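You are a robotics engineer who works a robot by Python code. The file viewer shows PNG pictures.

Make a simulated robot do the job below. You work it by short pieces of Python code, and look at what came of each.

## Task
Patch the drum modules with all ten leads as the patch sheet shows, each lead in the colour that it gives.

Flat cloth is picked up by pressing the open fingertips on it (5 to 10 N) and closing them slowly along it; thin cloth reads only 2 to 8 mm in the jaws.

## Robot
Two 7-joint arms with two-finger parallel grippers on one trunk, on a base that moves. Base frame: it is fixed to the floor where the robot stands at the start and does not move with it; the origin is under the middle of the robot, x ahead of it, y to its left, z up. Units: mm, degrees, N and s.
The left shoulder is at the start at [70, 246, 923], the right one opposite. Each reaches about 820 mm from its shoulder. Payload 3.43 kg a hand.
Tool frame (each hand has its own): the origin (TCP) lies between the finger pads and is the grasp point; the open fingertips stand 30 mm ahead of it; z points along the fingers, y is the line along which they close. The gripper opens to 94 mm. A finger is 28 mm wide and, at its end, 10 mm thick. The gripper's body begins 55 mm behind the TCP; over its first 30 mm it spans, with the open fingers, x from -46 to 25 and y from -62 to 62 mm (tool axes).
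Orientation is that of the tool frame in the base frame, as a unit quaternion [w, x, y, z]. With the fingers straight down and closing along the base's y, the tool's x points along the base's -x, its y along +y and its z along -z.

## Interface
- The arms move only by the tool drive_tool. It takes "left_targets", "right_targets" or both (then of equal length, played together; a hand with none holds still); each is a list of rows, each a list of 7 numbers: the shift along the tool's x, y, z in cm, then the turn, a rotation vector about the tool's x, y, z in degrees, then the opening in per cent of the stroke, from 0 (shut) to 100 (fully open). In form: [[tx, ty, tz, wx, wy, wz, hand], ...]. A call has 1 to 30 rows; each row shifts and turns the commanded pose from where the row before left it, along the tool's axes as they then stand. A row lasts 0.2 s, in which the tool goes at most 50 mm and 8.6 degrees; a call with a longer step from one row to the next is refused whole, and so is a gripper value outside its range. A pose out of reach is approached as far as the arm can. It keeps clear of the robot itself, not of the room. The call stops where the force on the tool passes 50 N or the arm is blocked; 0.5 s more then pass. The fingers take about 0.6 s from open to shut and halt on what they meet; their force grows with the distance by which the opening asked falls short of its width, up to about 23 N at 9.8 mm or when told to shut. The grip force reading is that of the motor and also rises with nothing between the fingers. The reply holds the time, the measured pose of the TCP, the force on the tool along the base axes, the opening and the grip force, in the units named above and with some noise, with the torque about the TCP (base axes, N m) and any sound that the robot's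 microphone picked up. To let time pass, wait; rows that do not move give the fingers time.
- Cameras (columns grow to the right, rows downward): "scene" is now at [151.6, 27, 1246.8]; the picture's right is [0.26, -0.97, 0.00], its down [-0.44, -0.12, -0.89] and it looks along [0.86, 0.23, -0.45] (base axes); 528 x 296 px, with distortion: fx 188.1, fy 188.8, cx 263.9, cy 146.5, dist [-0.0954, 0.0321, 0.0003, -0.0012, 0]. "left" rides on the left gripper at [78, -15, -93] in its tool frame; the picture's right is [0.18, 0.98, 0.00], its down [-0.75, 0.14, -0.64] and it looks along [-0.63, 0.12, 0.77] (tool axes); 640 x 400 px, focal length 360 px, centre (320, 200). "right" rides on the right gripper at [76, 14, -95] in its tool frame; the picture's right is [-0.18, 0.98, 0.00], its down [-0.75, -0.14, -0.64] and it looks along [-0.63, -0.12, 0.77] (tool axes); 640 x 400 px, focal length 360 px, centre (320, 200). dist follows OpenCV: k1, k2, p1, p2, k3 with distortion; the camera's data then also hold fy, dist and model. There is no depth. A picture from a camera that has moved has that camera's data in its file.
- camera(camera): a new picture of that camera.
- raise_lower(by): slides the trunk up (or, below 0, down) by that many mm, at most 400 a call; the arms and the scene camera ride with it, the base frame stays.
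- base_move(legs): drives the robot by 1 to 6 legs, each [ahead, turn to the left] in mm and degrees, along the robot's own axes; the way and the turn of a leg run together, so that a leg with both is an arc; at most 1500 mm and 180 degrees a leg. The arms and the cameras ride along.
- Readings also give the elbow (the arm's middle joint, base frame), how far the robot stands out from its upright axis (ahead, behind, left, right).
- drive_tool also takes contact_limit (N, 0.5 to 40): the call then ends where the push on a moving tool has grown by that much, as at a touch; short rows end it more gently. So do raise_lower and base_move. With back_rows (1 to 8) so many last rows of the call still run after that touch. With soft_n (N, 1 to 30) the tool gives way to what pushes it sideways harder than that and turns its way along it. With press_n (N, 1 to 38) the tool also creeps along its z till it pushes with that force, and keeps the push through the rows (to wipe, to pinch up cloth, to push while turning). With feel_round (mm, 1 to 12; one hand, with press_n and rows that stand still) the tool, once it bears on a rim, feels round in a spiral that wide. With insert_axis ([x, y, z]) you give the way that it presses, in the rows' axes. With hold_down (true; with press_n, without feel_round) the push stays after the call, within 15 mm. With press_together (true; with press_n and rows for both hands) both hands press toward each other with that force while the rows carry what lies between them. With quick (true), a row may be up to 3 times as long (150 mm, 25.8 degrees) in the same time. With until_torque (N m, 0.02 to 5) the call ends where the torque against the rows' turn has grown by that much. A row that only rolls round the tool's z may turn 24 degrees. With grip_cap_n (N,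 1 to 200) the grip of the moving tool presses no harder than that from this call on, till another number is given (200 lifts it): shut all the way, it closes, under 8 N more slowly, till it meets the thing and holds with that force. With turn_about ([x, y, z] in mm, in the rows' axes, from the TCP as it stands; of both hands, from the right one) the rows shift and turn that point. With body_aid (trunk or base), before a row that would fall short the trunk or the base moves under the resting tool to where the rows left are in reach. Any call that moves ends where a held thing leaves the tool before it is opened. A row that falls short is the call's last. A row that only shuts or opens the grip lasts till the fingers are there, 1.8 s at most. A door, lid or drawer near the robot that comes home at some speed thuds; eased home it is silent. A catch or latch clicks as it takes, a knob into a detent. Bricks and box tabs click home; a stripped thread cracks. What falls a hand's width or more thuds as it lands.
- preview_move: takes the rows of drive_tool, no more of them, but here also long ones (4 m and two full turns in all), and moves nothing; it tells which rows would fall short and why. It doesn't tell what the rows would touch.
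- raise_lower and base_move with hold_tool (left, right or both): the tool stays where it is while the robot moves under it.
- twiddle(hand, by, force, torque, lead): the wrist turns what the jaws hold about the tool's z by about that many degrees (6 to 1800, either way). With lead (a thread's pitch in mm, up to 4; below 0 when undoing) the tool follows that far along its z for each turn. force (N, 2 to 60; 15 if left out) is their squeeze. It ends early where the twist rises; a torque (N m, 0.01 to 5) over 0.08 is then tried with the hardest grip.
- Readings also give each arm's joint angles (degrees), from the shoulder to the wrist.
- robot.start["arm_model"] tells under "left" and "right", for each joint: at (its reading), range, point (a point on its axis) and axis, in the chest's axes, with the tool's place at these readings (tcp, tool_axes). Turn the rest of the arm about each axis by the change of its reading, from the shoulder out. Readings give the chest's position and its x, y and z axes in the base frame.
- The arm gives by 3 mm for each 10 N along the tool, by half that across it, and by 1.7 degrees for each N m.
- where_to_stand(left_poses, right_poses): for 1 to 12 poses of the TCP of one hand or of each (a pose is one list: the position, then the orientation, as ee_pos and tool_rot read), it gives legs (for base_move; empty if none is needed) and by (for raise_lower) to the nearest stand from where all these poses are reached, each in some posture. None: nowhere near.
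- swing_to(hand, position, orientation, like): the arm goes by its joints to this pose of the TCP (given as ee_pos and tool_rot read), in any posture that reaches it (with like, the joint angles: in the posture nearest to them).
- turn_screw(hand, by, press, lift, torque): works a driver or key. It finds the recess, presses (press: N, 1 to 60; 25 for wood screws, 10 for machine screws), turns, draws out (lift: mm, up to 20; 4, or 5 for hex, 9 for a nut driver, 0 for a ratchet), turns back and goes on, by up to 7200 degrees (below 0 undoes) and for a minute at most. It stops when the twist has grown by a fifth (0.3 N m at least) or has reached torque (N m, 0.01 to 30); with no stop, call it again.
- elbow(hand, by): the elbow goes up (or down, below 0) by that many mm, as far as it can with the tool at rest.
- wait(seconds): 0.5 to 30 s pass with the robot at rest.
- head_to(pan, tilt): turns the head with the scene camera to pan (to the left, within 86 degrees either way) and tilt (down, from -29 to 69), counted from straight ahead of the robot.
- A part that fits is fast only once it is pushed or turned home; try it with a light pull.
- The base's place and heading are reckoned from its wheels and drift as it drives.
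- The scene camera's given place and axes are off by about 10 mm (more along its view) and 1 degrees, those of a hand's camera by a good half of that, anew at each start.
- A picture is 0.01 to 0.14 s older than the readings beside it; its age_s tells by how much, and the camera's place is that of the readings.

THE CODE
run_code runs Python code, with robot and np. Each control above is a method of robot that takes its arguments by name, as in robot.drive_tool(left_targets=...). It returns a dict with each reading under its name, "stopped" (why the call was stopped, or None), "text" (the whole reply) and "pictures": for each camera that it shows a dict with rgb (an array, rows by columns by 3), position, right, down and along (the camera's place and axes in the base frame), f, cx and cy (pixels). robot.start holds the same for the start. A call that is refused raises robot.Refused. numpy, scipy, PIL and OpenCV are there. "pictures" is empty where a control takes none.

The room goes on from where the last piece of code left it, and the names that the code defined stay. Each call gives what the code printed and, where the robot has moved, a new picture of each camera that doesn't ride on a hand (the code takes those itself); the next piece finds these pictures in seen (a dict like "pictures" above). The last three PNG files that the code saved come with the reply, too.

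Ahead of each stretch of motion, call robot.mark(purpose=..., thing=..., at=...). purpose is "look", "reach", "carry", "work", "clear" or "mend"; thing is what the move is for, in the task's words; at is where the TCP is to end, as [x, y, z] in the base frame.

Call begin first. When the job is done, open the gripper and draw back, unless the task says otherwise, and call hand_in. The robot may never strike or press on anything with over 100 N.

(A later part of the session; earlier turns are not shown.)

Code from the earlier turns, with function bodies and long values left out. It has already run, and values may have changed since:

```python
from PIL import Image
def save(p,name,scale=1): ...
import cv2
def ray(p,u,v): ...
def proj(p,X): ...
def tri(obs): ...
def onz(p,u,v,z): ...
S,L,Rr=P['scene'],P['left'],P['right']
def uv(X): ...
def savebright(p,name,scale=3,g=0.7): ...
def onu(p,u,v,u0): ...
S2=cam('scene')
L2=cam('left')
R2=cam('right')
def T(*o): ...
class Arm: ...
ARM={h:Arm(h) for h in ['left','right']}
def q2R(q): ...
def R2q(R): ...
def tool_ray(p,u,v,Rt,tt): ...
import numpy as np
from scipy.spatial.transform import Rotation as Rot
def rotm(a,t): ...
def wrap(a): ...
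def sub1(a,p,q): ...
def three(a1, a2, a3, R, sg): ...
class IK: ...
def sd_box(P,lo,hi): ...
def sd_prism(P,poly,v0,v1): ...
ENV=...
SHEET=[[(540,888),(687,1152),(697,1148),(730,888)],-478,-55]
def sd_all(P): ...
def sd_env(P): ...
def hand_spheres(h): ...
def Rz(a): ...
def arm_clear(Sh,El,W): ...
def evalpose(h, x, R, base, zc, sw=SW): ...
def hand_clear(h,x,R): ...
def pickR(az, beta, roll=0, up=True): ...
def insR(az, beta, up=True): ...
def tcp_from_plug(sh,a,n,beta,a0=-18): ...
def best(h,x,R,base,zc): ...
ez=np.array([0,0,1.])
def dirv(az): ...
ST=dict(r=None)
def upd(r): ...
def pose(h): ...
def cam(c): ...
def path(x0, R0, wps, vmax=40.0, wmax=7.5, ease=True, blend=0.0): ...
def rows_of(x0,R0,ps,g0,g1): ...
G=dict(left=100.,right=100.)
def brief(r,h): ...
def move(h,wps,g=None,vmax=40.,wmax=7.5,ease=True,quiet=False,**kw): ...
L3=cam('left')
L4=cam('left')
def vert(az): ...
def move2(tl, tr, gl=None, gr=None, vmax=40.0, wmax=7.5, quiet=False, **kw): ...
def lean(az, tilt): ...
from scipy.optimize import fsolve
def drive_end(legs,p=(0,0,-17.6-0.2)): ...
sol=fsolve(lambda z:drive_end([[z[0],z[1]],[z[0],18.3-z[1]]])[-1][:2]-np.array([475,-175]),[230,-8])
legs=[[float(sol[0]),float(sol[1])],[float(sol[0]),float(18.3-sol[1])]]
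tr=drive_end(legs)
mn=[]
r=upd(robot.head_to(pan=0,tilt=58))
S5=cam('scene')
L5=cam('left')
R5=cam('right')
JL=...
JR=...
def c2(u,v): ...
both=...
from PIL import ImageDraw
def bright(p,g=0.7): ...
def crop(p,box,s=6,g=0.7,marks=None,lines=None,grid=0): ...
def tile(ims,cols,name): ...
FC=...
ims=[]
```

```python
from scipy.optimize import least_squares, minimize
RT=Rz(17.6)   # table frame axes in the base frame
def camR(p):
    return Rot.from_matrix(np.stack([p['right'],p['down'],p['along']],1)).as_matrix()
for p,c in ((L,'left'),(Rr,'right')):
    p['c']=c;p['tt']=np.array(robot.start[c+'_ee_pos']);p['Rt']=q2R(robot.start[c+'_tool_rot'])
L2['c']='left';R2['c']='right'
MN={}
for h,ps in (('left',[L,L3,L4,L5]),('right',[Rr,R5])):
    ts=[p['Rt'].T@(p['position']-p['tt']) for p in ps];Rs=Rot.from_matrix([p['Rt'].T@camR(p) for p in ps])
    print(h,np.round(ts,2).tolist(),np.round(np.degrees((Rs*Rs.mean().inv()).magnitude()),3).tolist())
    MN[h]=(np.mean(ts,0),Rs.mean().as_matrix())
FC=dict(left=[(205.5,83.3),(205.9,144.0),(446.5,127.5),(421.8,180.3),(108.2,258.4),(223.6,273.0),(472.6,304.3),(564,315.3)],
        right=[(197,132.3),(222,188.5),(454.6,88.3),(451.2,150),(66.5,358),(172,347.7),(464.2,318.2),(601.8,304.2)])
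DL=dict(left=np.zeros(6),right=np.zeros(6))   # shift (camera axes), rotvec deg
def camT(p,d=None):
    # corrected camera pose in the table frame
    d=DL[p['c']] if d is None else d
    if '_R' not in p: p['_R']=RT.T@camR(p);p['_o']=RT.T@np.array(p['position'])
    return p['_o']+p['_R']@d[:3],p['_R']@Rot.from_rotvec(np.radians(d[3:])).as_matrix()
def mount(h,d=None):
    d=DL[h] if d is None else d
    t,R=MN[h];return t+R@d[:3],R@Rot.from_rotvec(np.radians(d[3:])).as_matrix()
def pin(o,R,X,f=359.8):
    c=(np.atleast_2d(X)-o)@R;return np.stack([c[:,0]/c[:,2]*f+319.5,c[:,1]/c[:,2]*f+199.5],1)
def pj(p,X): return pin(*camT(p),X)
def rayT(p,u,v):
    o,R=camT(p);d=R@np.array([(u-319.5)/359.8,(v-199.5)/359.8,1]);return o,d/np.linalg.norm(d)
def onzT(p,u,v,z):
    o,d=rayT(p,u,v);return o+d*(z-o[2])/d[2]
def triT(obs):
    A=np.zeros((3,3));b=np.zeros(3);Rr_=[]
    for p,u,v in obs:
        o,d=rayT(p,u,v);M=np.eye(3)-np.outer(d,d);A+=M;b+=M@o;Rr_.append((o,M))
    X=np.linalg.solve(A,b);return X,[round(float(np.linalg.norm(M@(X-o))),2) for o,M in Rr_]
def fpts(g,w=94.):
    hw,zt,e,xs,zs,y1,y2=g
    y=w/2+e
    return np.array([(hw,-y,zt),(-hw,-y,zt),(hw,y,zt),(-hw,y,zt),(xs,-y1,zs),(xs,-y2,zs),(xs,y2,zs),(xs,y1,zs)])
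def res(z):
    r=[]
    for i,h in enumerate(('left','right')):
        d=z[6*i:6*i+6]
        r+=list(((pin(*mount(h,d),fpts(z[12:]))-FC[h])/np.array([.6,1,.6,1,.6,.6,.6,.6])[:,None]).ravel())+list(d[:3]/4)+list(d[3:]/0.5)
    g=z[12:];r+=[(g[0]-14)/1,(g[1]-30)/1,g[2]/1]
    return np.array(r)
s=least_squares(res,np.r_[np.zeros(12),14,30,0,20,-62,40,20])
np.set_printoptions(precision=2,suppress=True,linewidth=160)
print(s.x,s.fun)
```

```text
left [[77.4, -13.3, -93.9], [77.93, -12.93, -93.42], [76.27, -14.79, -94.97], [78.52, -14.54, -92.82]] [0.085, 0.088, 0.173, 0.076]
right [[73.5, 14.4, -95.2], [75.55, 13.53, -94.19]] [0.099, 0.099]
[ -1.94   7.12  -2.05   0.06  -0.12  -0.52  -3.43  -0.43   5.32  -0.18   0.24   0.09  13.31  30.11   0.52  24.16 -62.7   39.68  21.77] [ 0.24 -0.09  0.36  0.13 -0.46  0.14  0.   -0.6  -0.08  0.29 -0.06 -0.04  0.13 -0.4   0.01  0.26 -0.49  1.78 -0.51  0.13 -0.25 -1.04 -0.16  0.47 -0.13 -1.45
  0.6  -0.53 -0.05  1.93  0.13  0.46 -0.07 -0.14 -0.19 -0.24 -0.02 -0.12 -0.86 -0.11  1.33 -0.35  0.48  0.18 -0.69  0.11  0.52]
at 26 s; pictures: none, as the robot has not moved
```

```python
def dark_center(p,u,v,rad):
    g=p['rgb'].astype(float).mean(2)
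    best=None
    # ring-minus-centre response, sub-pixel
    s=8;R_=int(rad*2.6+4)
    x0,y0=int(round(u))-R_,int(round(v))-R_
    if x0<0 or y0<0 or x0+2*R_+1>640 or y0+2*R_+1>400: return None
    w=cv2.resize(g[y0:y0+2*R_+1,x0:x0+2*R_+1],None,fx=s,fy=s,interpolation=cv2.INTER_CUBIC)
    rsp=cv2.GaussianBlur(w,(0,0),rad*s*1.0)-cv2.GaussianBlur(w,(0,0),rad*s*0.6)
    yy,xx=np.mgrid[:w.shape[0],:w.shape[1]];X=(xx+.5)/s-.5+x0;Y=(yy+.5)/s-.5+y0
    rsp[np.hypot(X-u,Y-v)>max(1.6,rad*1.2)]=-1e9
    i=np.unravel_index(np.argmax(rsp),rsp.shape);return float(X[i]),float(Y[i])
OBS=[]  # (picture,name,u,v,sigma)
for p,J in ((L5,JL),(R5,JR)):
    for k,(u,v) in J.items():
        c=dark_center(p,*c2(u,v),1.3);OBS.append((p,k,c[0],c[1],0.3))
for k,(a,b) in both.items():
    if k in('b1L',): continue
    OBS.append((L5,'s_'+k,*c2(*a),0.8));OBS.append((R5,'s_'+k,*c2(*b),0.8))
PLANE_J=['CLK','HALF','IN','A','B','C','D','KT','KO','STr','SO','HT','HO','BT','BO','M1','M2','M3','M4','MO','MAIN','CUE']
PLANE_P=['s_r1','s_r2','s_r3','s_y1L','s_y2L','s_b3L','s_b2L','s_y1R','s_y2R','s_b3R']
FOBS=[(h,k,94.,*FC[h][k],[.6,1,.6,1,.6,.6,.6,.6][k]) for h in FC for k in range(8)]
PT={};BA=dict(zj=845.,zp=808.,g=np.array([13.3,30.1,.5,24.2,-62.7,39.7,21.8]))
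DL['left']=s.x[:6].copy();DL['right']=s.x[6:12].copy()
def ba(extra=None,verbose=True,psig=(0.5,0.05)):
    names=sorted({o[1] for o in OBS});pics=[]
    for o in OBS:
        if not any(o[0] is q for q in pics): pics.append(o[0])
    for n in names:
        if n not in PT:
            ob=[(o[0],o[2],o[3]) for o in OBS if o[1]==n]
            PT[n]=onzT(*ob[0],BA['zj']) if n in PLANE_J else onzT(*ob[0],BA['zp']) if n in PLANE_P or len(ob)<2 else triT(ob)[0]
    ni={n:i for i,n in enumerate(names)}
    grp=[[(ni[o[1]],o[2],o[3],o[4]) for o in OBS if o[0] is q] for q in pics];grp=[np.array(g) for g in grp]
    ij=[ni[n] for n in names if n in PLANE_J];ip=[ni[n] for n in names if n in PLANE_P]
    N=len(names)
    def f(z,split=False):
        d=dict(left=z[:6],right=z[6:12]);g=z[12:19];zj,zp=z[19:21];X=z[21:21+3*N].reshape(-1,3);e=z[21+3*N:].reshape(-1,6);r=[]
        for q,gq,ek in zip(pics,grp,e):
            o,R=camT(q,d[q['c']]);o=o+ek[:3];R=Rot.from_rotvec(np.radians(ek[3:])).as_matrix()@R
            r.append(((pin(o,R,X[gq[:,0].astype(int)])-gq[:,1:3])/gq[:,3:]).ravel())
        if split: return r
        M={h:mount(h,d[h]) for h in d}
        for h,k,w,u,v,sg in FOBS: r.append((pin(*M[h],fpts(g,w)[k])[0]-(u,v))/sg)
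        for h in d: r+=[d[h][:3]/5,d[h][3:]/0.5]
        r+=[np.array([g[0]-14,(g[1]-30)*2,g[2]]),(X[ij,2]-zj)/0.1,(X[ip,2]-zp)/0.7,(e[:,:3]/psig[0]).ravel(),(e[:,3:]/psig[1]).ravel()]
        if extra: r.append(extra(zj,zp,X,ni))
        return np.concatenate(r)
    z0=np.r_[DL['left'],DL['right'],BA['g'],BA['zj'],BA['zp'],np.array([PT[n] for n in names]).ravel(),np.zeros(6*len(pics))]
    s=least_squares(f,z0,loss='soft_l1',f_scale=2.,x_scale='jac');z=s.x
    DL['left']=z[:6].copy();DL['right']=z[6:12].copy();BA.update(g=z[12:19].copy(),zj=z[19],zp=z[20])
    for n in names: PT[n]=z[21+3*ni[n]:24+3*ni[n]].copy()
    if verbose:
        print('DL',DL['left'],DL['right'],'\ng',BA['g'],'zj',BA['zj'],'zp',BA['zp'],'cost',s.cost)
        for q,r,ek in zip(pics,f(z,True),z[21+3*N:].reshape(-1,6)): print(q['c'],len(r)//2,'rms',np.sqrt((r**2).mean()).round(2),'e',ek)
ba()
for n in PT: print(n,PT[n])
```

```text
DL [-1.83  8.21 -1.35  0.53 -0.17 -0.46] [-3.53  0.57  5.88  0.21  0.31 -0.02] 
g [ 13.23  30.02   0.36  23.87 -62.95  39.14  21.47] zj 843.0863323692502 zp 804.9808278521456 cost 15.793824887384865
left 30 rms 0.33 e [ 0.18 -0.   -0.07  0.01 -0.02  0.  ]
right 30 rms 0.37 e [-0.18  0.    0.07 -0.    0.01  0.01]
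A [ 823.03 -144.89  843.09]
BO [ 785.24 -339.85  843.09]
BT [ 819.24 -340.57  843.08]
C [ 789.14 -144.18  843.09]
CLK [ 823.96 -104.67  843.09]
CUE [ 782.99 -452.75  843.08]
HALF [ 789.67 -103.98  843.09]
HO [ 785.96 -298.9   843.09]
HT [ 820.27 -299.32  843.09]
IN [ 855.07 -145.54  843.09]
M1 [ 818.55 -379.27  843.09]
M2 [ 817.97 -413.27  843.09]
M3 [ 784.52 -378.67  843.09]
M4 [ 783.72 -412.65  843.09]
MAIN [ 817.14 -453.41  843.08]
MO [ 849.93 -413.91  843.09]
SO [ 786.63 -257.73  843.09]
STr [ 820.88 -258.28  843.09]
s_b2L [1041.91 -181.87  804.68]
s_b3L [1017.97  -97.71  804.56]
s_b3R [1011.03 -439.64  804.99]
s_brass1 [857.32 174.63 802.7 ]
s_brass2 [ 990.25 -323.98  804.86]
s_casefl [904.58 -63.71 831.66]
s_casefr [ 896.16 -490.63  841.75]
s_casenr [ 760.69 -487.61  842.6 ]
s_pink [706.61  78.88 809.14]
s_r1 [905.3   -1.08 805.34]
s_r2 [942.71  64.12 805.19]
s_r3 [1027.94  -14.05  804.81]
s_standr [ 737.97 -481.09  799.07]
s_y1L [968.62 -33.02 804.86]
s_y1R [ 950.32 -375.73  805.1 ]
s_y2L [ 929.71 -147.95  805.13]
s_y2R [ 923.12 -488.05  805.14]
at 26 s; pictures: none, as the robot has not moved
```

```python
lib5='''
PD=dict(rb=4.8,Lb=24.,r1=3.8,r2=2.3,Lr=12.,Lp=14.)
def chroma(p,col):
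    a=p['rgb'].astype(float);R_,G_,B_=a[...,0],a[...,1],a[...,2];I=a.sum(2)/3+25
    return {'y':(R_*.5+G_*.5-B_),'r':(R_-G_),'b':(B_-R_)}[col]/I
def frame(a):
    a=a/np.linalg.norm(a);t=np.array([0,0,1.]) if abs(a[2])<0.8 else np.array([1.,0,0]);b=np.cross(a,t);b/=np.linalg.norm(b);return a,b,np.cross(a,b)
CIR=np.linspace(0,2*np.pi,32,endpoint=False)
def circ(c,b,n,r): return c+r*(np.cos(CIR)[:,None]*b+np.sin(CIR)[:,None]*n)
def plug_parts(sh,a,D=None):
    D=D or PD;a,b,n=frame(a)
    return [np.r_[circ(sh,b,n,D['rb']),circ(sh-a*D['Lb'],b,n,D['rb'])],np.r_[circ(sh-a*D['Lb'],b,n,D['r1']),circ(sh-a*(D['Lb']+D['Lr']),b,n,D['r2'])]]
def sdhull(q,PX):
    h=cv2.convexHull(q.astype(np.float32),returnPoints=False)[:,0];q=q[h];e=np.roll(q,-1,0)-q;l=np.linalg.norm(e,axis=1);k=l>1e-6
    n=np.stack([e[k,1],-e[k,0]],1)/l[k,None];q=q[k]
    if ((q.mean(0)-q)*n).sum(1).mean()>0: n=-n
    return (PX@n.T-(q*n).sum(1)).max(1)
def toolT(p):
    # tool pose in the table frame as the picture's camera data give it
    camT(p);t,R=MN[p['c']];Rt=p['_R']@R.T;return p['_o']-Rt@t,Rt
def finger_boxes(w,m=1.0):
    B=[]
    for s in (1,-1):
        for (y0,y1,z0,z1) in ((w/2-m,w/2+10+m,8,30+m),(w/2-1.5-m,w/2+18+m,-55,10)):
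            ys=sorted((s*y0,s*y1));B.append((np.array([-14-m,ys[0],z0]),np.array([14+m,ys[1],z1])))
    B.append((np.array([-46,-62,-90.]),np.array([26,62,-54.])))
    return B
def occl(p,PX,hands,depth):
    o,R=camT(p);D=np.c_[(PX[:,0]-319.5)/359.8,(PX[:,1]-199.5)/359.8,np.ones(len(PX))]@R.T;D/=np.linalg.norm(D,axis=1)[:,None]
    hit=np.zeros(len(PX),bool)
    for x,Rt,w in hands:
        oo=Rt.T@(o-x);dd=D@Rt;dd[np.abs(dd)<1e-9]=1e-9
        for lo,hi in finger_boxes(w):
            t0=(lo-oo)/dd;t1=(hi-oo)/dd;tn=np.minimum(t0,t1).max(1);tf=np.maximum(t0,t1).min(1)
            hit|=(tn<tf)&(tn>0)&(tn<depth)
    return hit
def prep(p,col,sh,a,hands,pad=3.5):
    a=a/np.linalg.norm(a);parts=[pj(p,q) for q in plug_parts(sh,a)];q=np.concatenate(parts)
    o,R=camT(p);dist=np.linalg.norm(sh-a*10-o);k=360/dist;pd=max(3,pad*k)
    lo=np.maximum(q.min(0)-pd,0).astype(int);hi=np.minimum(q.max(0)+pd+1,(640,400)).astype(int)
    yy,xx=np.mgrid[lo[1]:hi[1],lo[0]:hi[0]];PX=np.c_[xx.ravel(),yy.ravel()].astype(float)
    if len(PX)==0: return None
    sd=np.minimum(sdhull(parts[0],PX),sdhull(parts[1],PX))
    e=pj(p,[sh,sh-a*(PD['Lb']+PD['Lr']-3)]);ax=e[1]-e[0];t=(PX-e[0])@ax/(ax@ax)
    keep=(sd<pd)&(t<1)
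    # depth of the plug's axis along each ray
    tt=np.clip(t,0,1)[:,None];dep=np.linalg.norm(sh-a*(PD['Lb']+PD['Lr']-3)*tt-o,axis=1)-2
    keep&=~occl(p,PX,hands,dep)
    PX=PX[keep];c=chroma(p,col)[PX[:,1].astype(int),PX[:,0].astype(int)]
    if len(c)<20: return None
    bg=np.percentile(c,20);fg=np.percentile(c,88);y=np.clip(((c-bg)/(fg-bg+1e-6)-0.15)/0.6,0,1)
    return p,PX,y
def sil(p,PX,sh,a,D=None,soft=0.45):
    parts=[pj(p,q) for q in plug_parts(sh,a,D)];sd=np.minimum(sdhull(parts[0],PX),sdhull(parts[1],PX))
    return 1/(1+np.exp(np.clip(sd/soft,-30,30)))
def fitplug(views,col,f,z0,sig=None,iters=3,dims=False):
    # views: [(picture,hands)], f(z)->(shoulder,axis)
    z=np.array(z0,float);z0=z.copy();n=len(z);keys=['rb','Lb','r1','r2'] if dims else []
    z=np.r_[z,[PD[k] for k in keys]]
    for it in range(iters):
        W=[prep(p,col,*f(z[:n]),hands,pad=(6 if it==0 else 3.5)) for p,hands in views];W=[w for w in W if w]
        soft=[2.0,0.8,0.5,0.5][it]
        def res(z):
            D=dict(PD);D.update(zip(keys,z[n:]));sh,a=f(z[:n])
            r=[sil(p,PX,sh,a,D,soft)-y for p,PX,y in W]
            if sig is not None: r.append((z[:n]-z0)/np.array(sig))
            return np.concatenate(r)
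        def jac(z):
            r0=res(z);return np.stack([(res(z+0.03*e)-r0)/0.03 for e in np.eye(len(z))],1)
        s=least_squares(res,z,jac=jac,max_nfev=25);z=s.x
    return z,float(np.sqrt((s.fun**2).mean()))
def outline(p,sh,a,c='lime'):
    a=a/np.linalg.norm(a);Ls=[]
    for q in plug_parts(sh,a):
        q=pj(p,q);h=cv2.convexHull(q.astype(np.float32))[:,0];Ls.append((list(map(tuple,h))+[tuple(h[0])],c))
    Ls.append((list(map(tuple,pj(p,[sh+a*(PD['Lp']-1),sh+a*PD['Lp']]))),'cyan'))
    return Ls
def showplug(p,sh,a,size=480,mm=45,marks=None,g=0.7):
    c=pj(p,sh-a*8)[0];k=360/np.linalg.norm(sh-camT(p)[0]);r=int(mm*k)
    b=(int(c[0])-r,int(c[1])-r,int(c[0])+r,int(c[1])+r)
    return crop(p,b,size/(2*r),g,lines=outline(p,sh,a),marks=marks,grid=20)
def own(p): return [(*toolT(p),p['w'])]
def on_table(z): return np.array([z[0],z[1],BA['zp']]),dirv(z[2])
'''
open('lib5.py','w').write(lib5);exec(lib5)
ZT=800.
ENV.update(table=((497,-598,760),(1115,570,ZT)),wall=((1120,-2000,0),(1300,2000,2500)),box=((538,-482,ZT),(742,-58,806)),case=((759,-492,ZT),(906,-62,843)),knobs=((848,-465,ZT),(870,-95,860)),slope=((720,320,ZT),(885,570,900)))
PLUG={}
init=dict(y1L=('y',968.6,-33,88),y1R=('y',950,-376,-90),y2L=('y',930,-148,88),y2R=('y',923,-488,-90),b3L=('b',1018,-98,90),b3R=('b',1011,-440,-90),b2L=('b',1042,-182,90),r1R=('r',905,-1,-90),r2R=('r',943,64,-90),r3R=('r',1028,-14,-80))
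ims=[]
for k,(col,u,v,az) in init.items():
    s0=np.array([u,v,0])+dirv(az)*13
    z,e=fitplug([(L5,own(L5)),(R5,own(R5))],col,on_table,[s0[0],s0[1],az]);PLUG[k]=z;print(k,z,round(e,3))
    ims.append(showplug(L5 if v>-200 else R5,*on_table(z),size=300))
tile(ims,5,'a.png')
print('far edge',onzT(L5,*c2(1200,17),800),onzT(R5,*c2(30,10),800),'right edge',onzT(R5,*c2(907,60),800),onzT(R5,*c2(916,500),800))
for n,(p,u,v) in dict(b1R=(L5,1130,35),b1L=(R5,38,60),b4=(R5,839,197),r4=(R5,882,153),r4n=(R5,896,540),r1L=(L5,192,114),r2L=(L5,92,37)).items(): print(n,onzT(p,*c2(u,v),805))
for n,(u,v) in dict(rib=(669,413)).items(): print(n,onzT(R5,*c2(u,v),805),onzT(L5,*c2(785,456),805))
print('sheet top',T((S5,634/3,622/3),(S2,712/3,350/3)),T((S5,1228/3,590/3),(S2,1020/3,302/3)))
for u,v in ((634,622),(1228,590)): print(uv(onz(S5,u/3,v/3,1150)))
for u,v in ((738,573),(1014,578),(347,402),(1058,405)): print(uv(onz(S5,(u+.5)/3-.5,(v+.5)/3-.5,843 if v>500 else 800)))
```

```text
y1L [969.47 -22.84  86.89] 0.143
y1R [ 949.77 -384.54  -93.51] 0.149
y2L [ 929.98 -135.88   88.96] 0.143
y2R [ 922.71 -497.69  -91.44] 0.15
b3L [1018.31  -87.26   88.78] 0.134
b3R [1011.11 -448.41  -91.9 ] 0.152
b2L [1042.   -171.55   89.03] 0.126
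r1R [905.42 -10.64 -90.9 ] 0.125
r2R [943.13  53.13 -91.38] 0.127
r3R [1029.26  -25.75  -84.73] 0.111
far edge [1110.54 -362.66  800.  ] [1117.97   27.27  800.  ] right edge [ 970.53 -609.65  800.  ] [ 612.4  -601.16  800.  ]
b1R [1088.09 -311.93  805.  ]
b1L [1083.8    32.82  805.  ]
b4 [ 883.56 -553.67  805.  ]
r4 [ 910.06 -587.3   805.  ]
r4n [ 577.22 -580.72  805.  ]
r1L [912.02 343.67 805.  ]
r2L [949.81 408.04 805.  ]
rib [ 728.11 -397.99  805.  ] [ 721.79 -142.4   805.  ]
sheet top (array([ 690.2 ,  -65.51, 1146.31]), [2.88, 2.88]) (array([ 704.12, -477.29, 1153.83]), [2.61, 2.61])
[ 688.27  -69.4  1150.  ]
[ 705.15 -483.75 1150.  ]
[ 827.44 -105.67  843.  ]
[ 818.26 -453.85  843.  ]
[1125.53  569.81  800.  ]
[1116.53 -603.71  800.  ]
at 26 s; pictures: a.png
```

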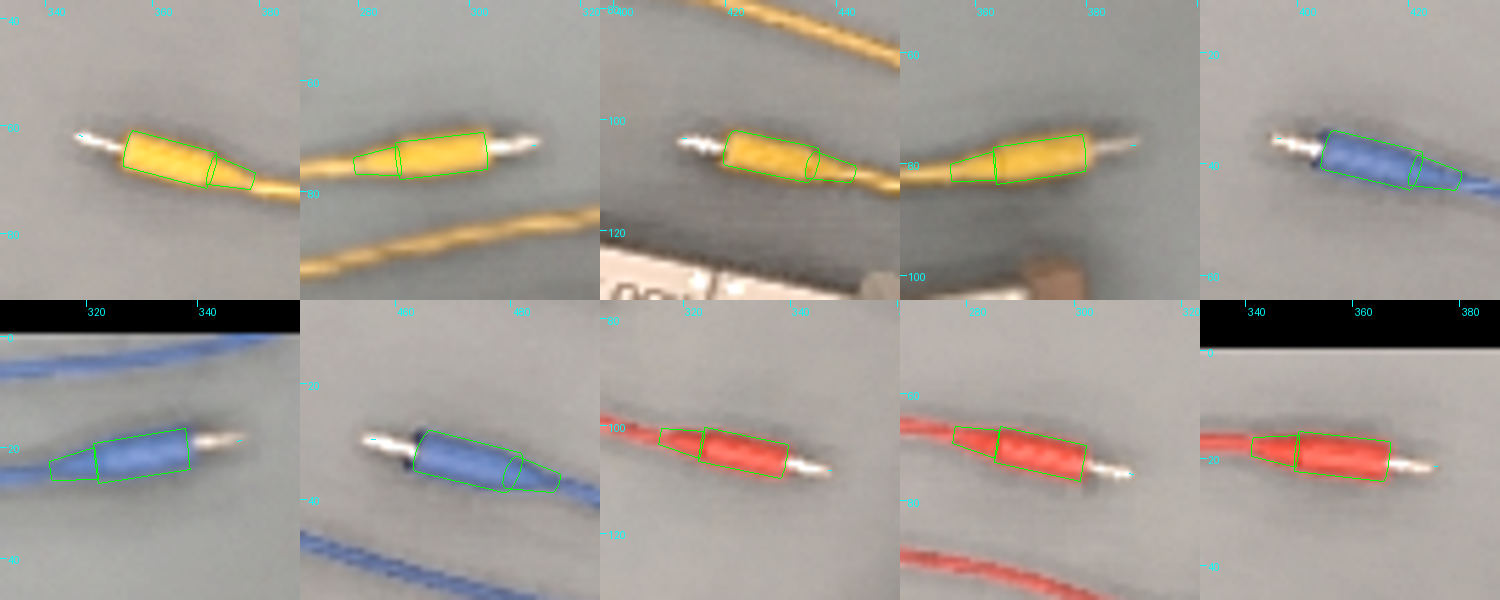

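```python
lib6='''
def poseT(h):
    x,R=pose(h);return RT.T@x,RT.T@R
def toB(w): return [(RT@np.array(x,float),RT@R) for x,R in w]
def baseT():
    r=ST['r'];o=RT.T@np.array([*r['robot x, y, heading'][:2],0]);return (o[0],o[1],r['robot x, y, heading'][2]-17.6),r['chest position'][2]
def swivel(h):
    q=np.radians(ST['r'][h+'_joint angles']);x,R,pts,ax=ARM[h].fk(q)
    f1=pts[5]-pts[1];f1/=np.linalg.norm(f1);f2=ez-f1[2]*f1;f2/=np.linalg.norm(f2);e=pts[3]-pts[1]
    return float(np.degrees(np.arctan2(e@np.cross(f1,f2),e@f2)))
def now_clear(h):
    b,zc=baseT();q=np.radians(ST['r'][h+'_joint angles']);x,R,pts,ax=ARM[h].fk(q);Pw=pts@Rz(b[2]).T+np.array([b[0],b[1],zc])
    return float(arm_clear(Pw[1],Pw[3][None],Pw[5])[0])
def check(h,wps,start=None,step=3):
    x0,R0=start or poseT(h);b,zc=baseT();ps=path(x0,R0,wps)
    for i,(x,R,s) in enumerate(ps):
        if i%step and i!=len(ps)-1: continue
        e=evalpose(h,x,R,b,zc)
        if e is None: print(i,np.round(x),'NO IK');continue
        Q,sw,m,c,El=e;ok=c>12
        print(i,np.round(x),'hand',round(hand_clear(h,x,R)),'swivel ik',(round(sw.min()),round(sw.max())),'clear',(round(sw[ok].min()),round(sw[ok].max())) if ok.any() else None,'maxc',round(c.max()))
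LOG=[]
def note_state():
    for h in ('left','right'):
        x,R=poseT(h);LOG.append((h,x,R,swivel(h),ST['r'][h+'_joint angles'],baseT()))
def bT(h):
    r=ST['r'];x,R=poseT(h)
    print('%s t%.1f'%(h,r['clock']),np.round(x,1),'F',np.round(RT.T@np.array(r[h+'_force']),1),'w',r[h+'_width'],'gf',r[h+'_finger_force'],'q',np.round(r[h+'_joint angles']).astype(int),'sw %.0f clr %.0f zc %.0f'%(swivel(h),now_clear(h),r['chest position'][2]))
def extra_text(r):
    ex=[l for l in r['text'].split('\\n') if not any(l.startswith(k) for k in ('clock','left_','right_','trunk travel','robot x','stands out','chest ','head pan','left joints','right joints'))]
    if ex or r['stopped']: print('   >>',r['stopped'],ex)
def go(h,wps,g=None,**kw):
    r=move(h,toB(wps),g,quiet=True,**kw);bT(h);extra_text(r);note_state();return r
def go2(tl,tr,gl=None,gr=None,**kw):
    r=move2(toB(tl),toB(tr),gl,gr,quiet=True,**kw);bT('left');bT('right');extra_text(r);note_state();return r
def mark(purpose,thing,x): robot.mark(purpose=purpose,thing=thing,at=[round(float(a),1) for a in RT@np.array(x,float)])
def prev(h,wps):
    x0,R0=pose(h);rows=rows_of(x0,R0,path(x0,R0,toB(wps)),G[h],G[h])
    print(h,'preview:',robot.preview_move(**{h+'_targets':rows[:30]})['text'])
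'''
open('lib6.py','w').write(lib6);exec(lib6)
SHEET[0]=[(538,888),(688,1153),(708,1150),(728,806),(560,806)];SHEET[1]=-485;SHEET[2]=-60
print(baseT(),swivel('left'),swivel('right'))
sh,a=on_table(PLUG['y1L'])
hov=np.r_[(sh+6*a)[:2],ZT+31+45];Rp=vert(PLUG['y1L'][2])
w=[(hov+[0,0,60],Rp),(hov,Rp)]
check('left',w);prev('left',w)
mark('reach','yellow lead',hov)
go('left',w,g=32)
Lh=cam('left')
z,e=fitplug([(Lh,own(Lh))],'y',on_table,PLUG['y1L']);print(z,e)
z2,e=fitplug([(Lh,own(Lh))],'y',on_table,z,dims=True);print(z2,e)
savebright(Lh,'a.png',2);showplug(Lh,*on_table(z),size=800).save('b.png')
print(toolT(Lh)[0],poseT('left')[0],hov)
```

```text
((np.float64(471.165931477682), np.float64(-173.59212255966077), -0.10000000000000142), 1254.8) -67.5055446008269 79.5132542154679
0 [ 911.   40. 1238.] hand 140 swivel ik (-114, -54) clear (-114, -54) maxc 152
3 [ 926.   26. 1162.] hand 128 swivel ik (-114, -18) clear (-114, -18) maxc 152
6 [ 940.   11. 1086.] hand 125 swivel ik (-120, 18) clear (-120, 18) maxc 152
9 [ 955.   -3. 1010.] hand 105 swivel ik (-120, 18) clear (-120, 18) maxc 124
12 [970. -17. 933.] hand 87 swivel ik (-120, 12) clear (-120, 12) maxc 95
14 [970. -17. 876.] hand 87 swivel ik (-120, 12) clear (-120, 12) maxc 95
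left preview: every row is in reach
left t29.6 [971.5 -16.6 875.3] F [0.2 0.  0.4] w 29.8 gf 0.1 q [106  20  35  91 -56 -50 -26] sw -43 clr 91 zc 1255
[968.81 -24.98  86.82] 0.10966703628943585
[968.8  -25.29  86.8    4.96  21.46   4.43   2.47] 0.09508873171493172
[971.07 -17.41 876.71] [971.54 -16.64 875.3 ] [969.79 -16.85 876.  ]
at 30 s; pictures: scene, a.png, b.png
```

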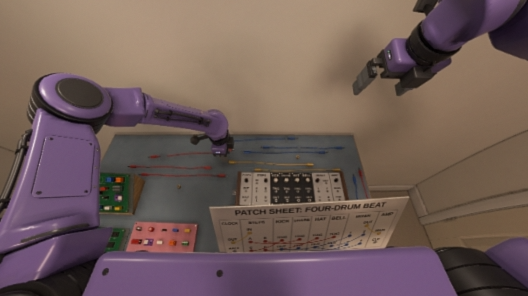

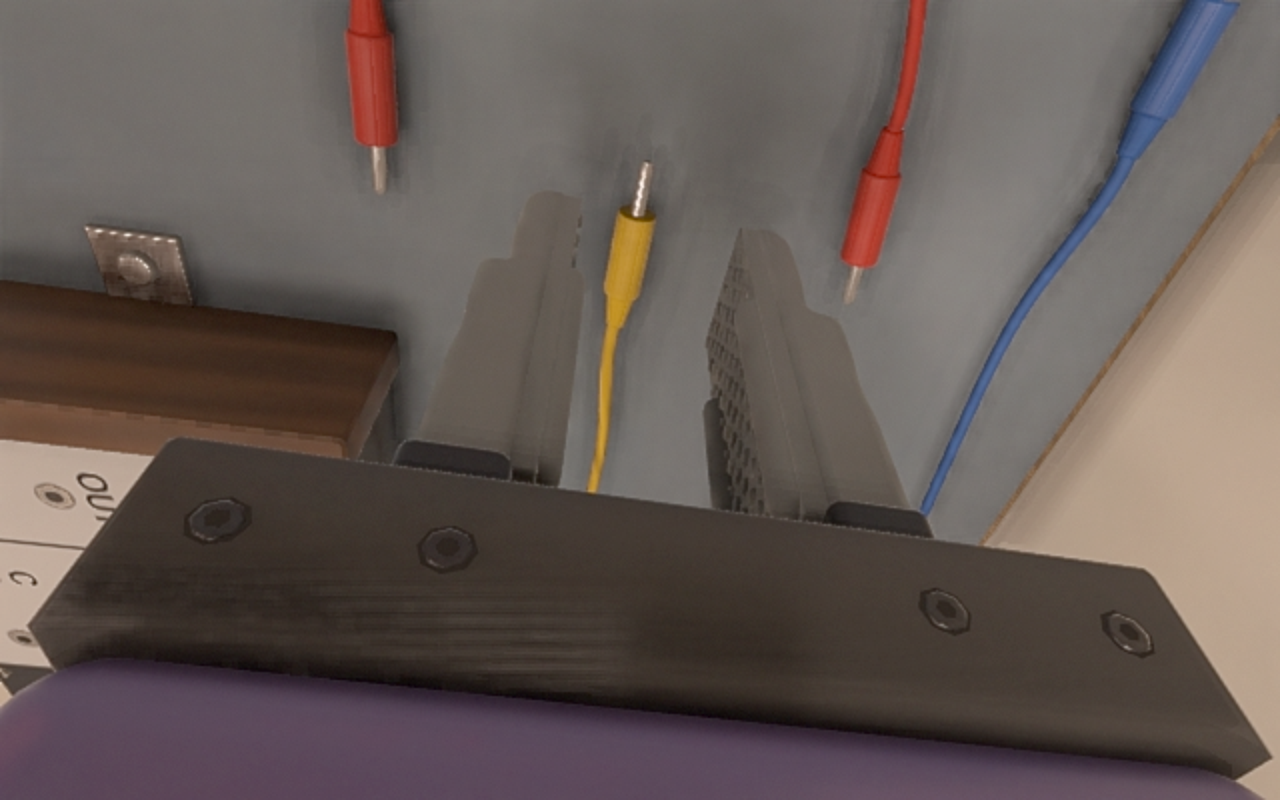

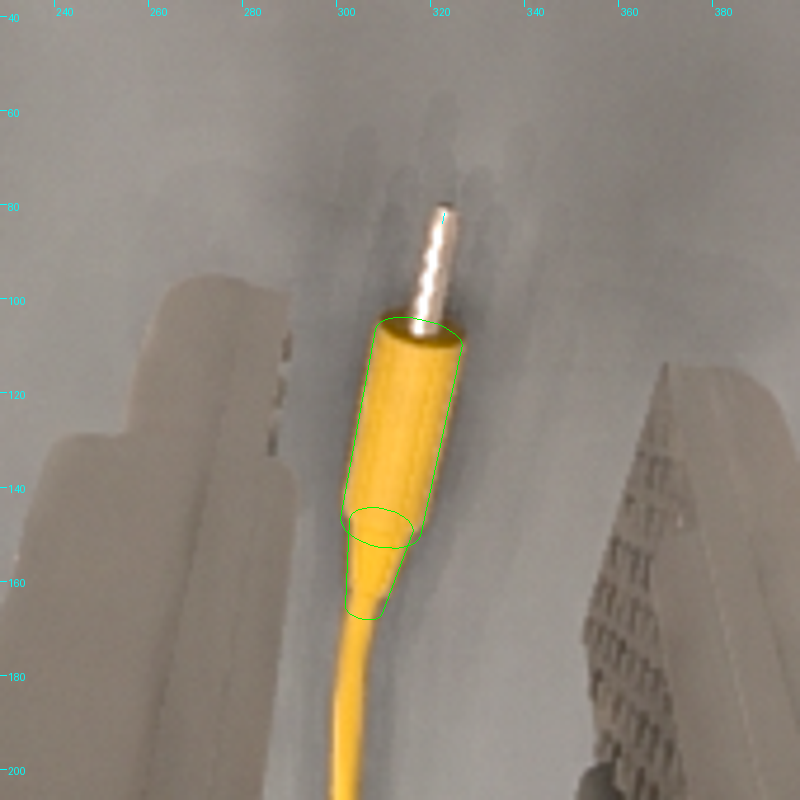

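```python
for k in ['r1R','r3R']:
    z,e=fitplug([(Lh,own(Lh))],'r',on_table,PLUG[k]);z2,e=fitplug([(Lh,own(Lh))],'r',on_table,z,dims=True);print(k,PLUG[k],z2,e)
PD.update(rb=4.85,Lb=22.,r1=4.0,r2=2.5,Lr=12.,Lp=14.5)
ims=[]
for k,col in [('y1L','y'),('r1R','r'),('r3R','r')]:
    z,e=fitplug([(Lh,own(Lh))],col,on_table,PLUG[k]);z5,e=fitplug([(L5,own(L5)),(R5,own(R5))],col,on_table,PLUG[k]);print(k,z,z5)
    ims.append(showplug(Lh,*on_table(z),size=500,mm=32))
    if k=='y1L': zy=z
m=[]
for k in ['CLK','C']:
    u,v=pj(Lh,PT[k])[0];c=dark_center(Lh,u,v,4);print(k,u,v,c);m+=[(u,v,'red'),(*c,'lime')]
ims.append(crop(Lh,(0,230,100,330),5,marks=m))
f=pin(*mount('left'),fpts(BA['g'],Lh['w'])[:4]);print(f)
ims.append(crop(Lh,(270,85,390,205),4.1,marks=f))
tile(ims,3,'a.png')
```

```text
r1R [905.42 -10.64 -90.9 ] [904.62 -13.79 -91.37   4.8   23.16   4.15   2.29] 0.0326345580244484
r3R [1029.26  -25.75  -84.73] [1028.74  -28.33  -85.05    4.77   23.23    4.02    2.34] 0.04016932817101696
y1L [968.8  -25.27  86.79] [969.46 -23.06  86.87]
r1R [904.64 -13.61 -91.29] [905.43 -10.43 -90.86]
r3R [1028.72  -28.11  -85.07] [1029.23  -25.65  -84.82]
CLK 29.729558533598322 241.3704855823693 (27.9375, 245.8125)
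C -7.096501617801096 281.2362651078889 None
Traceback (most recent call last):
  File "code27", line 12, in <module>
    u,v=pj(Lh,PT[k])[0];c=dark_center(Lh,u,v,4);print(k,u,v,c);m+=[(u,v,'red'),(*c,'lime')]
                                                                               ^^^^^^^^^^^
TypeError: Value after * must be an iterable, not NoneType
at 30 s; pictures: none, as the robot has not moved
```

```python
PD.update(rb=4.8,Lb=23.2,r1=4.1,r2=2.3,Lr=12.,Lp=14.5)
OBS=[o for o in OBS if o[1] not in PLANE_P]
COL=dict(y='y',r='r',b='b')
def add_plug_obs(p,k,sg):
    z,e=fitplug([(p,own(p))],k[0],on_table,PLUG[k]);sh,a=on_table(z);c=pj(p,sh-11.6*a)[0]
    n='p_'+k
    if n not in PLANE_P: PLANE_P.append(n)
    OBS.append((p,n,c[0],c[1],sg));return z,e
for k in ['y1L','y1R','y2L','y2R','r1R','r2R','r3R']:
    for p in (L5,R5): add_plug_obs(p,k,0.4)
for k in ['y1L','r1R','r3R']: add_plug_obs(Lh,k,0.5)
OBS.append((Lh,'CLK',*dark_center(Lh,27,247.5,4),0.5))
f=pin(*mount('left'),fpts(BA['g'],Lh['w'])[:4]);print(f)
FOBS+=[('left',2,29.8,370.3,113.6,0.6),('left',3,29.8,352.8,171.5,0.8)]
ba()
for k in ['y1L','r1R','r3R']:
    z,e=fitplug([(Lh,own(Lh))],k[0],on_table,PLUG[k]);z5,e=fitplug([(L5,own(L5)),(R5,own(R5))],k[0],on_table,PLUG[k]);print(k,z,z5);PLUG[k]=z
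print(pj(Lh,PT['CLK']),OBS[-1][1:])
```

```text
[[291.41  99.25]
 [282.73 157.04]
 [368.8  113.47]
 [352.18 168.48]]
DL [-2.13  8.07 -3.98  0.36 -0.03 -0.49] [-3.54  0.3   3.47  0.02  0.3   0.01] 
g [ 13.66  30.04   1.15  24.18 -64.01  40.24  22.08] zj 848.4247499471618 zp 808.0327221256448 cost 16.968891869313513
left 27 rms 0.24 e [ 0.09 -0.15  0.03 -0.01 -0.01  0.  ]
right 27 rms 0.3 e [-0.1   0.03  0.01 -0.01  0.01  0.01]
left 4 rms 0.14 e [ 0.01  0.12 -0.04  0.01 -0.   -0.  ]
y1L [968.7  -23.33  86.93] [968.84 -23.51  87.01]
r1R [904.87 -12.21 -91.32] [904.83 -11.34 -91.01]
r3R [1028.38  -26.57  -84.88] [1028.52  -26.42  -84.88]
[[ 26.78 247.89]] ('CLK', 26.6875, 248.1875, 0.5)
at 30 s; pictures: none, as the robot has not moved
```

```python
def rel(h,p,x,R):
    # target given in picture coordinates -> reading coordinates
    xt,Rt=toolT(p);xr,Rr_=poseT(h)
    return x-xt+xr,R@Rt.T@Rr_
sh,a=on_table(PLUG['y1L']);Rp=vert(PLUG['y1L'][2])
tgt=np.r_[(sh+6.5*a)[:2],840]
mark('reach','yellow lead',np.r_[tgt[:2],833])
go('left',[rel('left',Lh,tgt,Rp)],g=24,vmax=25)
r=upd(robot.drive_tool(left_targets=[[0,0,0.2,0,0,0,24]]*7,contact_limit=2.0));bT('left');extra_text(r)
Lg=cam('left');print(toolT(Lg)[0]);savebright(Lg,'a.png',2)
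z,e=fitplug([(Lg,own(Lg))],'y',on_table,PLUG['y1L']);print(z,e)
```

```text
left t30.8 [969.1 -14.9 840.5] F [ 0.2 -0.5  0.5] w 22.9 gf 0.0 q [101  18  34  88 -59 -45 -27] sw -42 clr 94 zc 1255
left t32.5 [969.9 -16.3 829.7] F [-0.3  0.4  0.8] w 23.1 gf 0.4 q [ 98  18  35  86 -61 -45 -26] sw -43 clr 95 zc 1257
   >> stopped in row 6 (left hand): the force on the tool changed by as much as was asked; the commanded pose now lies on the row's line, as far along as the tool got ["stopped in row 6 (left hand): the force on the tool changed by as much as was asked; the commanded pose now lies on the row's line, as far along as the tool got"]
[968.77 -15.91 829.91]
[968.75 -22.18  86.76] 0.16178583261803828
at 33 s; pictures: scene, a.png
```

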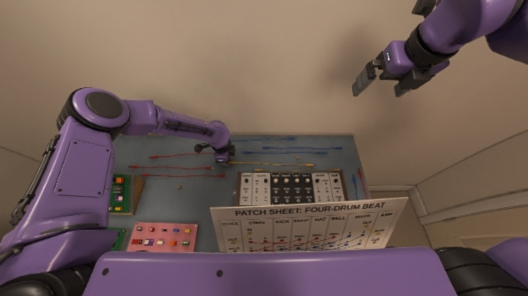

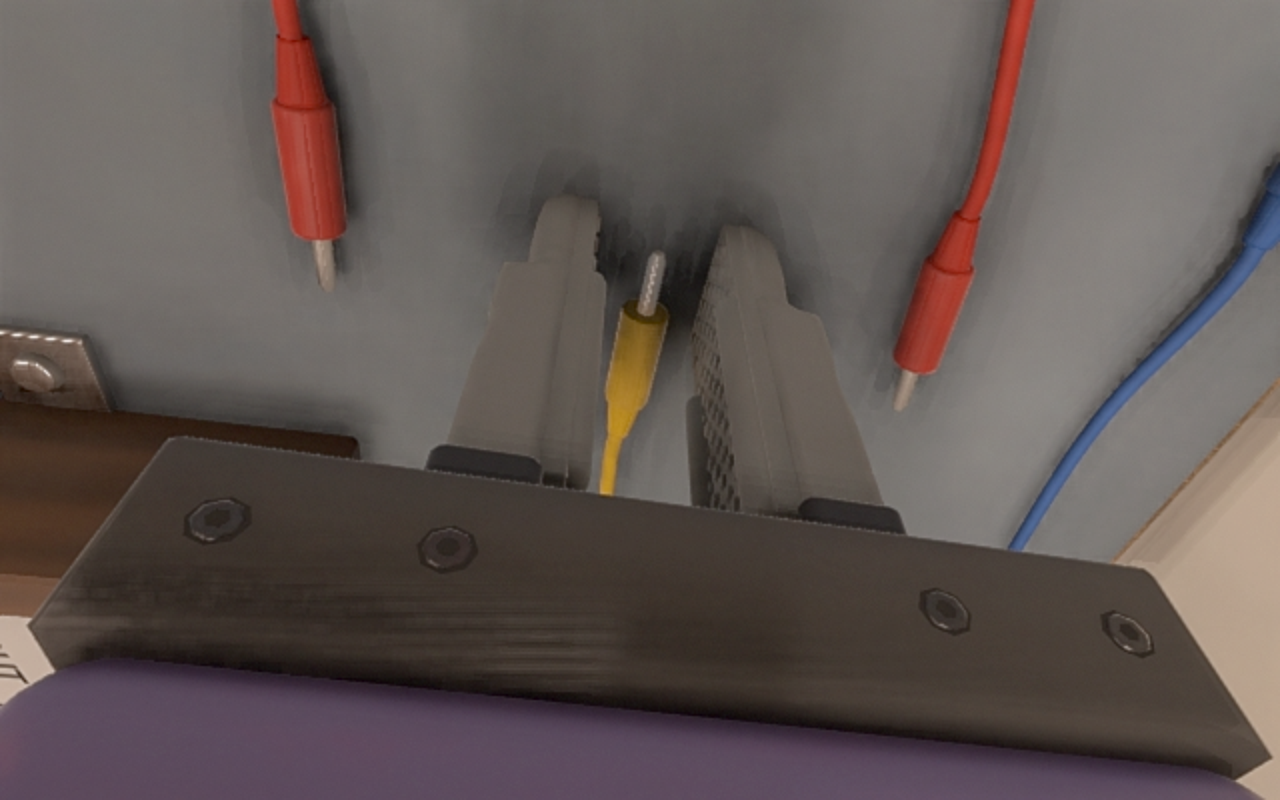

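```python
for k in ['y1L','r1R','r3R']: add_plug_obs(Lg,k,0.7)
EX=lambda zj,zp,X,ni:np.array([(zp-804.7)/0.3])
ba(EX)
for k in ['y1L','r1R','r3R']:
    print(k,[fitplug([(p,own(p))],k[0],on_table,PLUG[k])[0] for p in (L5,R5,Lh,Lg)])
mark('reach','yellow lead',poseT('left')[0])
r=upd(robot.drive_tool(left_targets=[[0,0,-0.04,0,0,0,12],[0,0,0,0,0,0,0]]));G['left']=0;bT('left');extra_text(r)
Lc=cam('left');savebright(Lc,'a.png',2)
# plan the pass
def vshape(A,tip_az,dip=45.,camA='pin',camB='up'):
    # plug axis a points to azimuth tip_az and dips by dip; returns a, RA, RB
    d=np.radians(dip);hv=dirv(tip_az);a=hv*np.cos(d)-ez*np.sin(d);n=hv*np.sin(d)+ez*np.cos(d)
    xA=a if camA=='pin' else -a;RA=np.stack([xA,np.cross(-n,xA),-n],1)
    xB=n if camB=='up' else -n;RB=np.stack([xB,np.cross(a,xB),a],1)
    return a,n,RA,RB
a,n,RA,RB=vshape('left',90)
H=np.array([950,-120,950.])
xA=H+6*a+25.5*n;xB=H-40*a
check('left',[(xA,RA)]);check('right',[(xB-45*a,RB),(xB,RB)])
xi=PT['IN']+[0,0,40]
check('right',[(xi+[0,0,45],vert(90)),(xi,vert(90))],start=(xB,RB))
```

```text
DL [-2.11  7.73 -2.59  0.41 -0.05 -0.5 ] [-3.59 -0.01  4.79  0.07  0.36  0.  ] 
g [ 13.57  30.42   0.85  23.97 -62.97  39.93  21.9 ] zj 845.8582912252041 zp 804.8410791169939 cost 24.083721566318346
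left 27 rms 0.28 e [ 0.03 -0.19  0.04 -0.01 -0.    0.  ]
right 27 rms 0.32 e [-0.09 -0.16 -0.05 -0.04  0.01  0.  ]
left 4 rms 0.57 e [ 0.17  0.7  -0.71  0.03 -0.01 -0.  ]
left 3 rms 0.86 e [-0.11 -0.23  0.22 -0.    0.    0.  ]
y1L [array([968.9 , -22.83,  87.42]), array([969.32, -24.24,  86.81]), array([968.83, -24.74,  86.92]), array([968.96, -24.07,  86.86])]
r1R [array([904.74, -12.01, -91.07]), array([905.18,  -9.7 , -91.02]), array([904.3 , -13.42, -91.3 ]), array([905.19, -11.7 , -91.44])]
r3R [array([1029.02,  -26.55,  -84.84]), array([1028.92,  -25.86,  -84.98]), array([1029.13,  -27.9 ,  -84.92]), array([1028.9 ,  -26.17,  -84.57])]
left t33.7 [969.3 -16.7 831.7] F [ 0.4 -0.1 -0.3] w 8.8 gf 23.0 q [ 98  18  35  86 -60 -45 -26] sw -43 clr 93 zc 1257
0 [968. -23. 843.] hand 58 swivel ik (-120, 12) clear (-120, 12) maxc 98
3 [958. -64. 909.] hand 99 swivel ik (-120, 18) clear (-120, 18) maxc 106
6 [950. -98. 964.] hand 108 swivel ik (-120, 18) clear (-120, 18) maxc 115
0 [ 911. -424. 1262.] hand 140 swivel ik (66, 114) clear (66, 114) maxc 110
3 [ 921. -365. 1201.] hand 136 swivel ik (54, 114) clear (54, 114) maxc 110
6 [ 930. -305. 1140.] hand 132 swivel ik (-18, 120) clear (-18, 120) maxc 110
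9 [ 939. -246. 1078.] hand 130 swivel ik (-18, 120) clear (-18, 114) maxc 110
12 [ 949. -187. 1017.] hand 110 swivel ik (-12, 120) clear (-12, 96) maxc 105
14 [ 950. -148.  978.] hand 108 swivel ik (-6, 120) clear (-6, 84) maxc 99
0 [ 943. -148.  975.] hand 115 swivel ik (-6, 120) clear (-6, 84) maxc 100
3 [ 901. -147.  954.] hand 122 swivel ik (0, 120) clear (0, 84) maxc 104
6 [ 858. -146.  933.] hand 79 swivel ik (12, 120) clear (12, 84) maxc 92
8 [ 855. -146.  886.] hand 73 swivel ik (18, 120) clear (18, 78) maxc 82
at 34 s; pictures: scene, a.png
```

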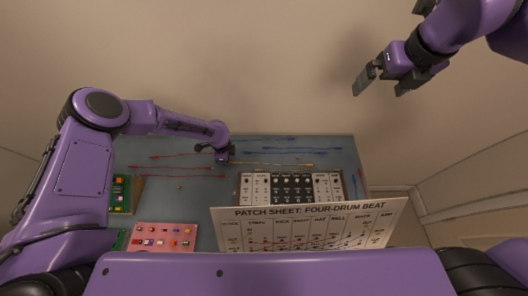

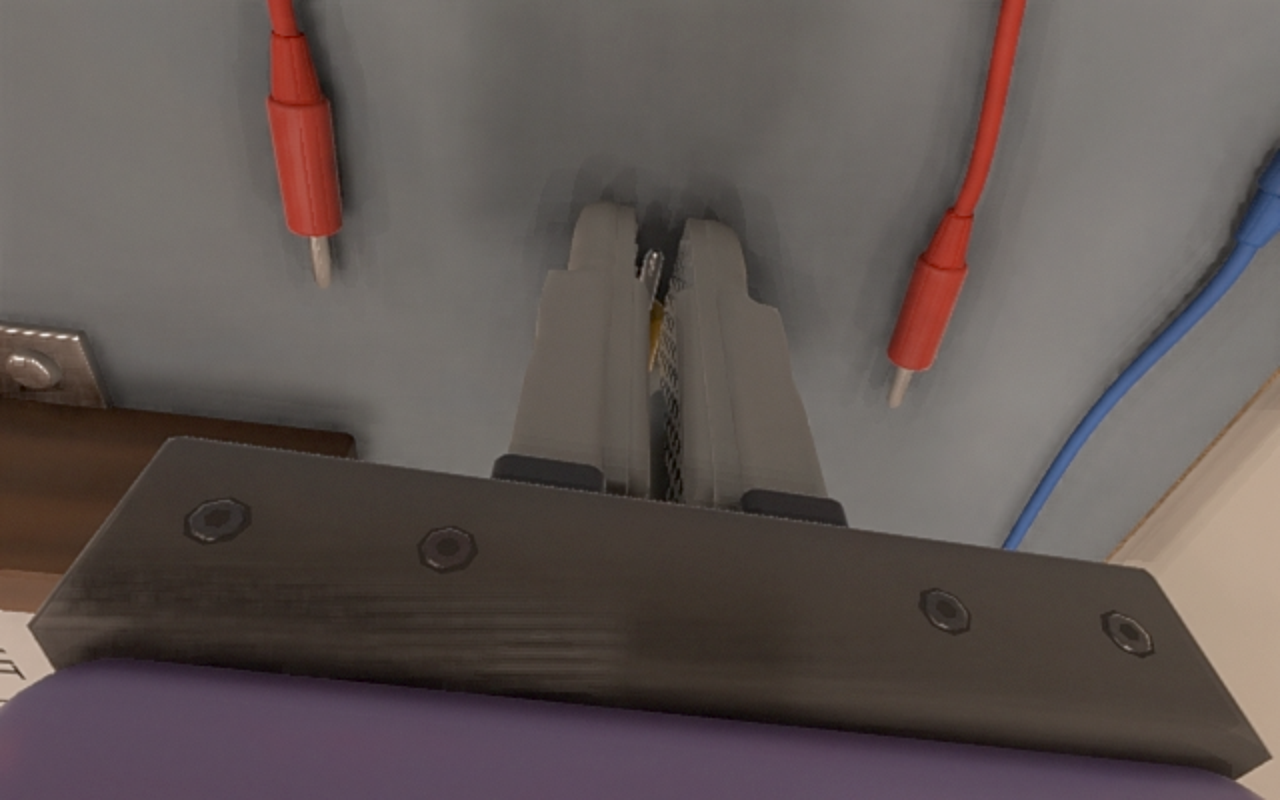

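```python
for i in range(4):
    p=cam('left');print(toolT(p)[0],p['position'],np.round(p['along'],4).tolist(),p['age_s'])
print(poseT('left')[0])
for i in range(2):
    p=cam('right');print(toolT(p)[0],p['position'])
print(poseT('right')[0],toolT(R5)[0])
for p in (L5,Lh,Lg,Lc): print(p['Rt'].T@(p['position']-p['tt']),np.degrees(Rot.from_matrix(toolT(p)[1].T@RT.T@p['Rt']).as_rotvec()))
# how far did the camera really move between Lg and Lc
for p in (Lg,Lc): print(fitplug([(p,own(p))],'r',on_table,PLUG['r1R'])[0],fitplug([(p,own(p))],'r',on_table,PLUG['r3R'])[0],toolT(p)[0],RT.T@p['tt'])
```

```text
[969.8  -16.28 830.69] [896.2 349.4 924.3] [0.2749, -0.5817, -0.7655] 0.096
[969.8  -16.28 830.69] [896.2 349.4 924.3] [0.2749, -0.5817, -0.7655] 0.096
[969.8  -16.28 830.69] [896.2 349.4 924.3] [0.2749, -0.5817, -0.7655] 0.096
[969.8  -16.28 830.69] [896.2 349.4 924.3] [0.2749, -0.5817, -0.7655] 0.096
[969.33 -16.68 831.7 ]
[ 910.7  -433.88 1272.24] [1039.4 -140.  1386.7]
[ 910.7  -433.88 1272.24] [1039.4 -140.  1386.7]
[ 909.48 -434.22 1272.4 ] [ 910.49 -433.91 1272.33]
[ 78.52 -14.54 -92.82] [ 0.03 -0.01 -0.07]
[ 76.85 -14.16 -95.12] [-0.06  0.06 -0.05]
[ 77.79 -15.09 -94.05] [ 0.05 -0.05  0.01]
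[ 77.76 -13.35 -92.95] [-0.1  -0.11  0.05]
[905.19 -11.7  -91.44] [1028.9   -26.17  -84.57] [968.77 -15.91 829.91] [969.86 -16.32 829.7 ]
[905.07 -11.97 -91.38] [1028.62  -26.24  -84.74] [969.8  -16.28 830.69] [969.33 -16.68 831.7 ]
at 34 s; pictures: none, as the robot has not moved
```

```python
MN['left']=(np.array([77.7,-14.6,-93.4]),MN['left'][1]);MN['right']=(np.array([75.6,14.0,-94.8]),MN['right'][1])
ba(EX,verbose=False)
MS=dict(left=[],right=[]);LAST={}
def cam(c):
    p=dict(robot.camera(camera=c)['pictures'][c]);p['c']=c;p['t']=ST['r']['clock']
    if c!='scene':
        r=ST['r'];p['tt']=np.array(r[c+'_ee_pos']);p['Rt']=q2R(r[c+'_tool_rot']);p['w']=r[c+'_width']
        if LAST.get(c) is None or LAST[c]['t']!=p['t']: MS[c].append(p['Rt'].T@(p['position']-p['tt']))
        LAST[c]=p
    return p
def pose(h):
    p=LAST.get(h)
    if p is None or p['t']!=ST['r']['clock']: p=cam(h)
    x,R=toolT(p);return RT@x,RT@R
sh,a0=on_table(fitplug([(Lg,own(Lg))],'y',on_table,PLUG['y1L'])[0])
x,R=poseT('left');inA=R.T@(sh-x);print('in left hand',inA,R.T@a0);inA[1]=0
a,n,RA,RB=vshape('left',90)
H=np.array([950,-120,950.])
xA=H-RA@inA;xB=H-40*a
wl=[(x+[0,-12,35],R),(xA,RA)];wr=[(xB-55*a,RB)]
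prev('left',wl);prev('right',wr)
mark('carry','yellow lead',xA)
go2(wl,wr,gl=0,gr=45)
La=cam('left');Ra=cam('right');savebright(La,'a.png',2);savebright(Ra,'b.png',2)
crop(cam('scene'),(150,60,400,220),5).save('c.png')
```

```text
in left hand [-7.94 -0.49 26.22] [ 1.  0. -0.]
left preview: every row is in reach
right preview: every row is in reach
left t36.9 [948.8 -96.3 962.3] F [ 0.4  0.3 -0.3] w 8.8 gf 23.1 q [ 92  47  62 102 -38 -38 -58] sw -73 clr 114 zc 1258
right t36.9 [ 948.4 -186.5 1017.7] F [-0.7 -0.8  0.4] w 42.5 gf 0.0 q [ 90  41  72 103 109  42 -60] sw 80 clr 43 zc 1258
at 38 s; pictures: scene, a.png, b.png, c.png
```

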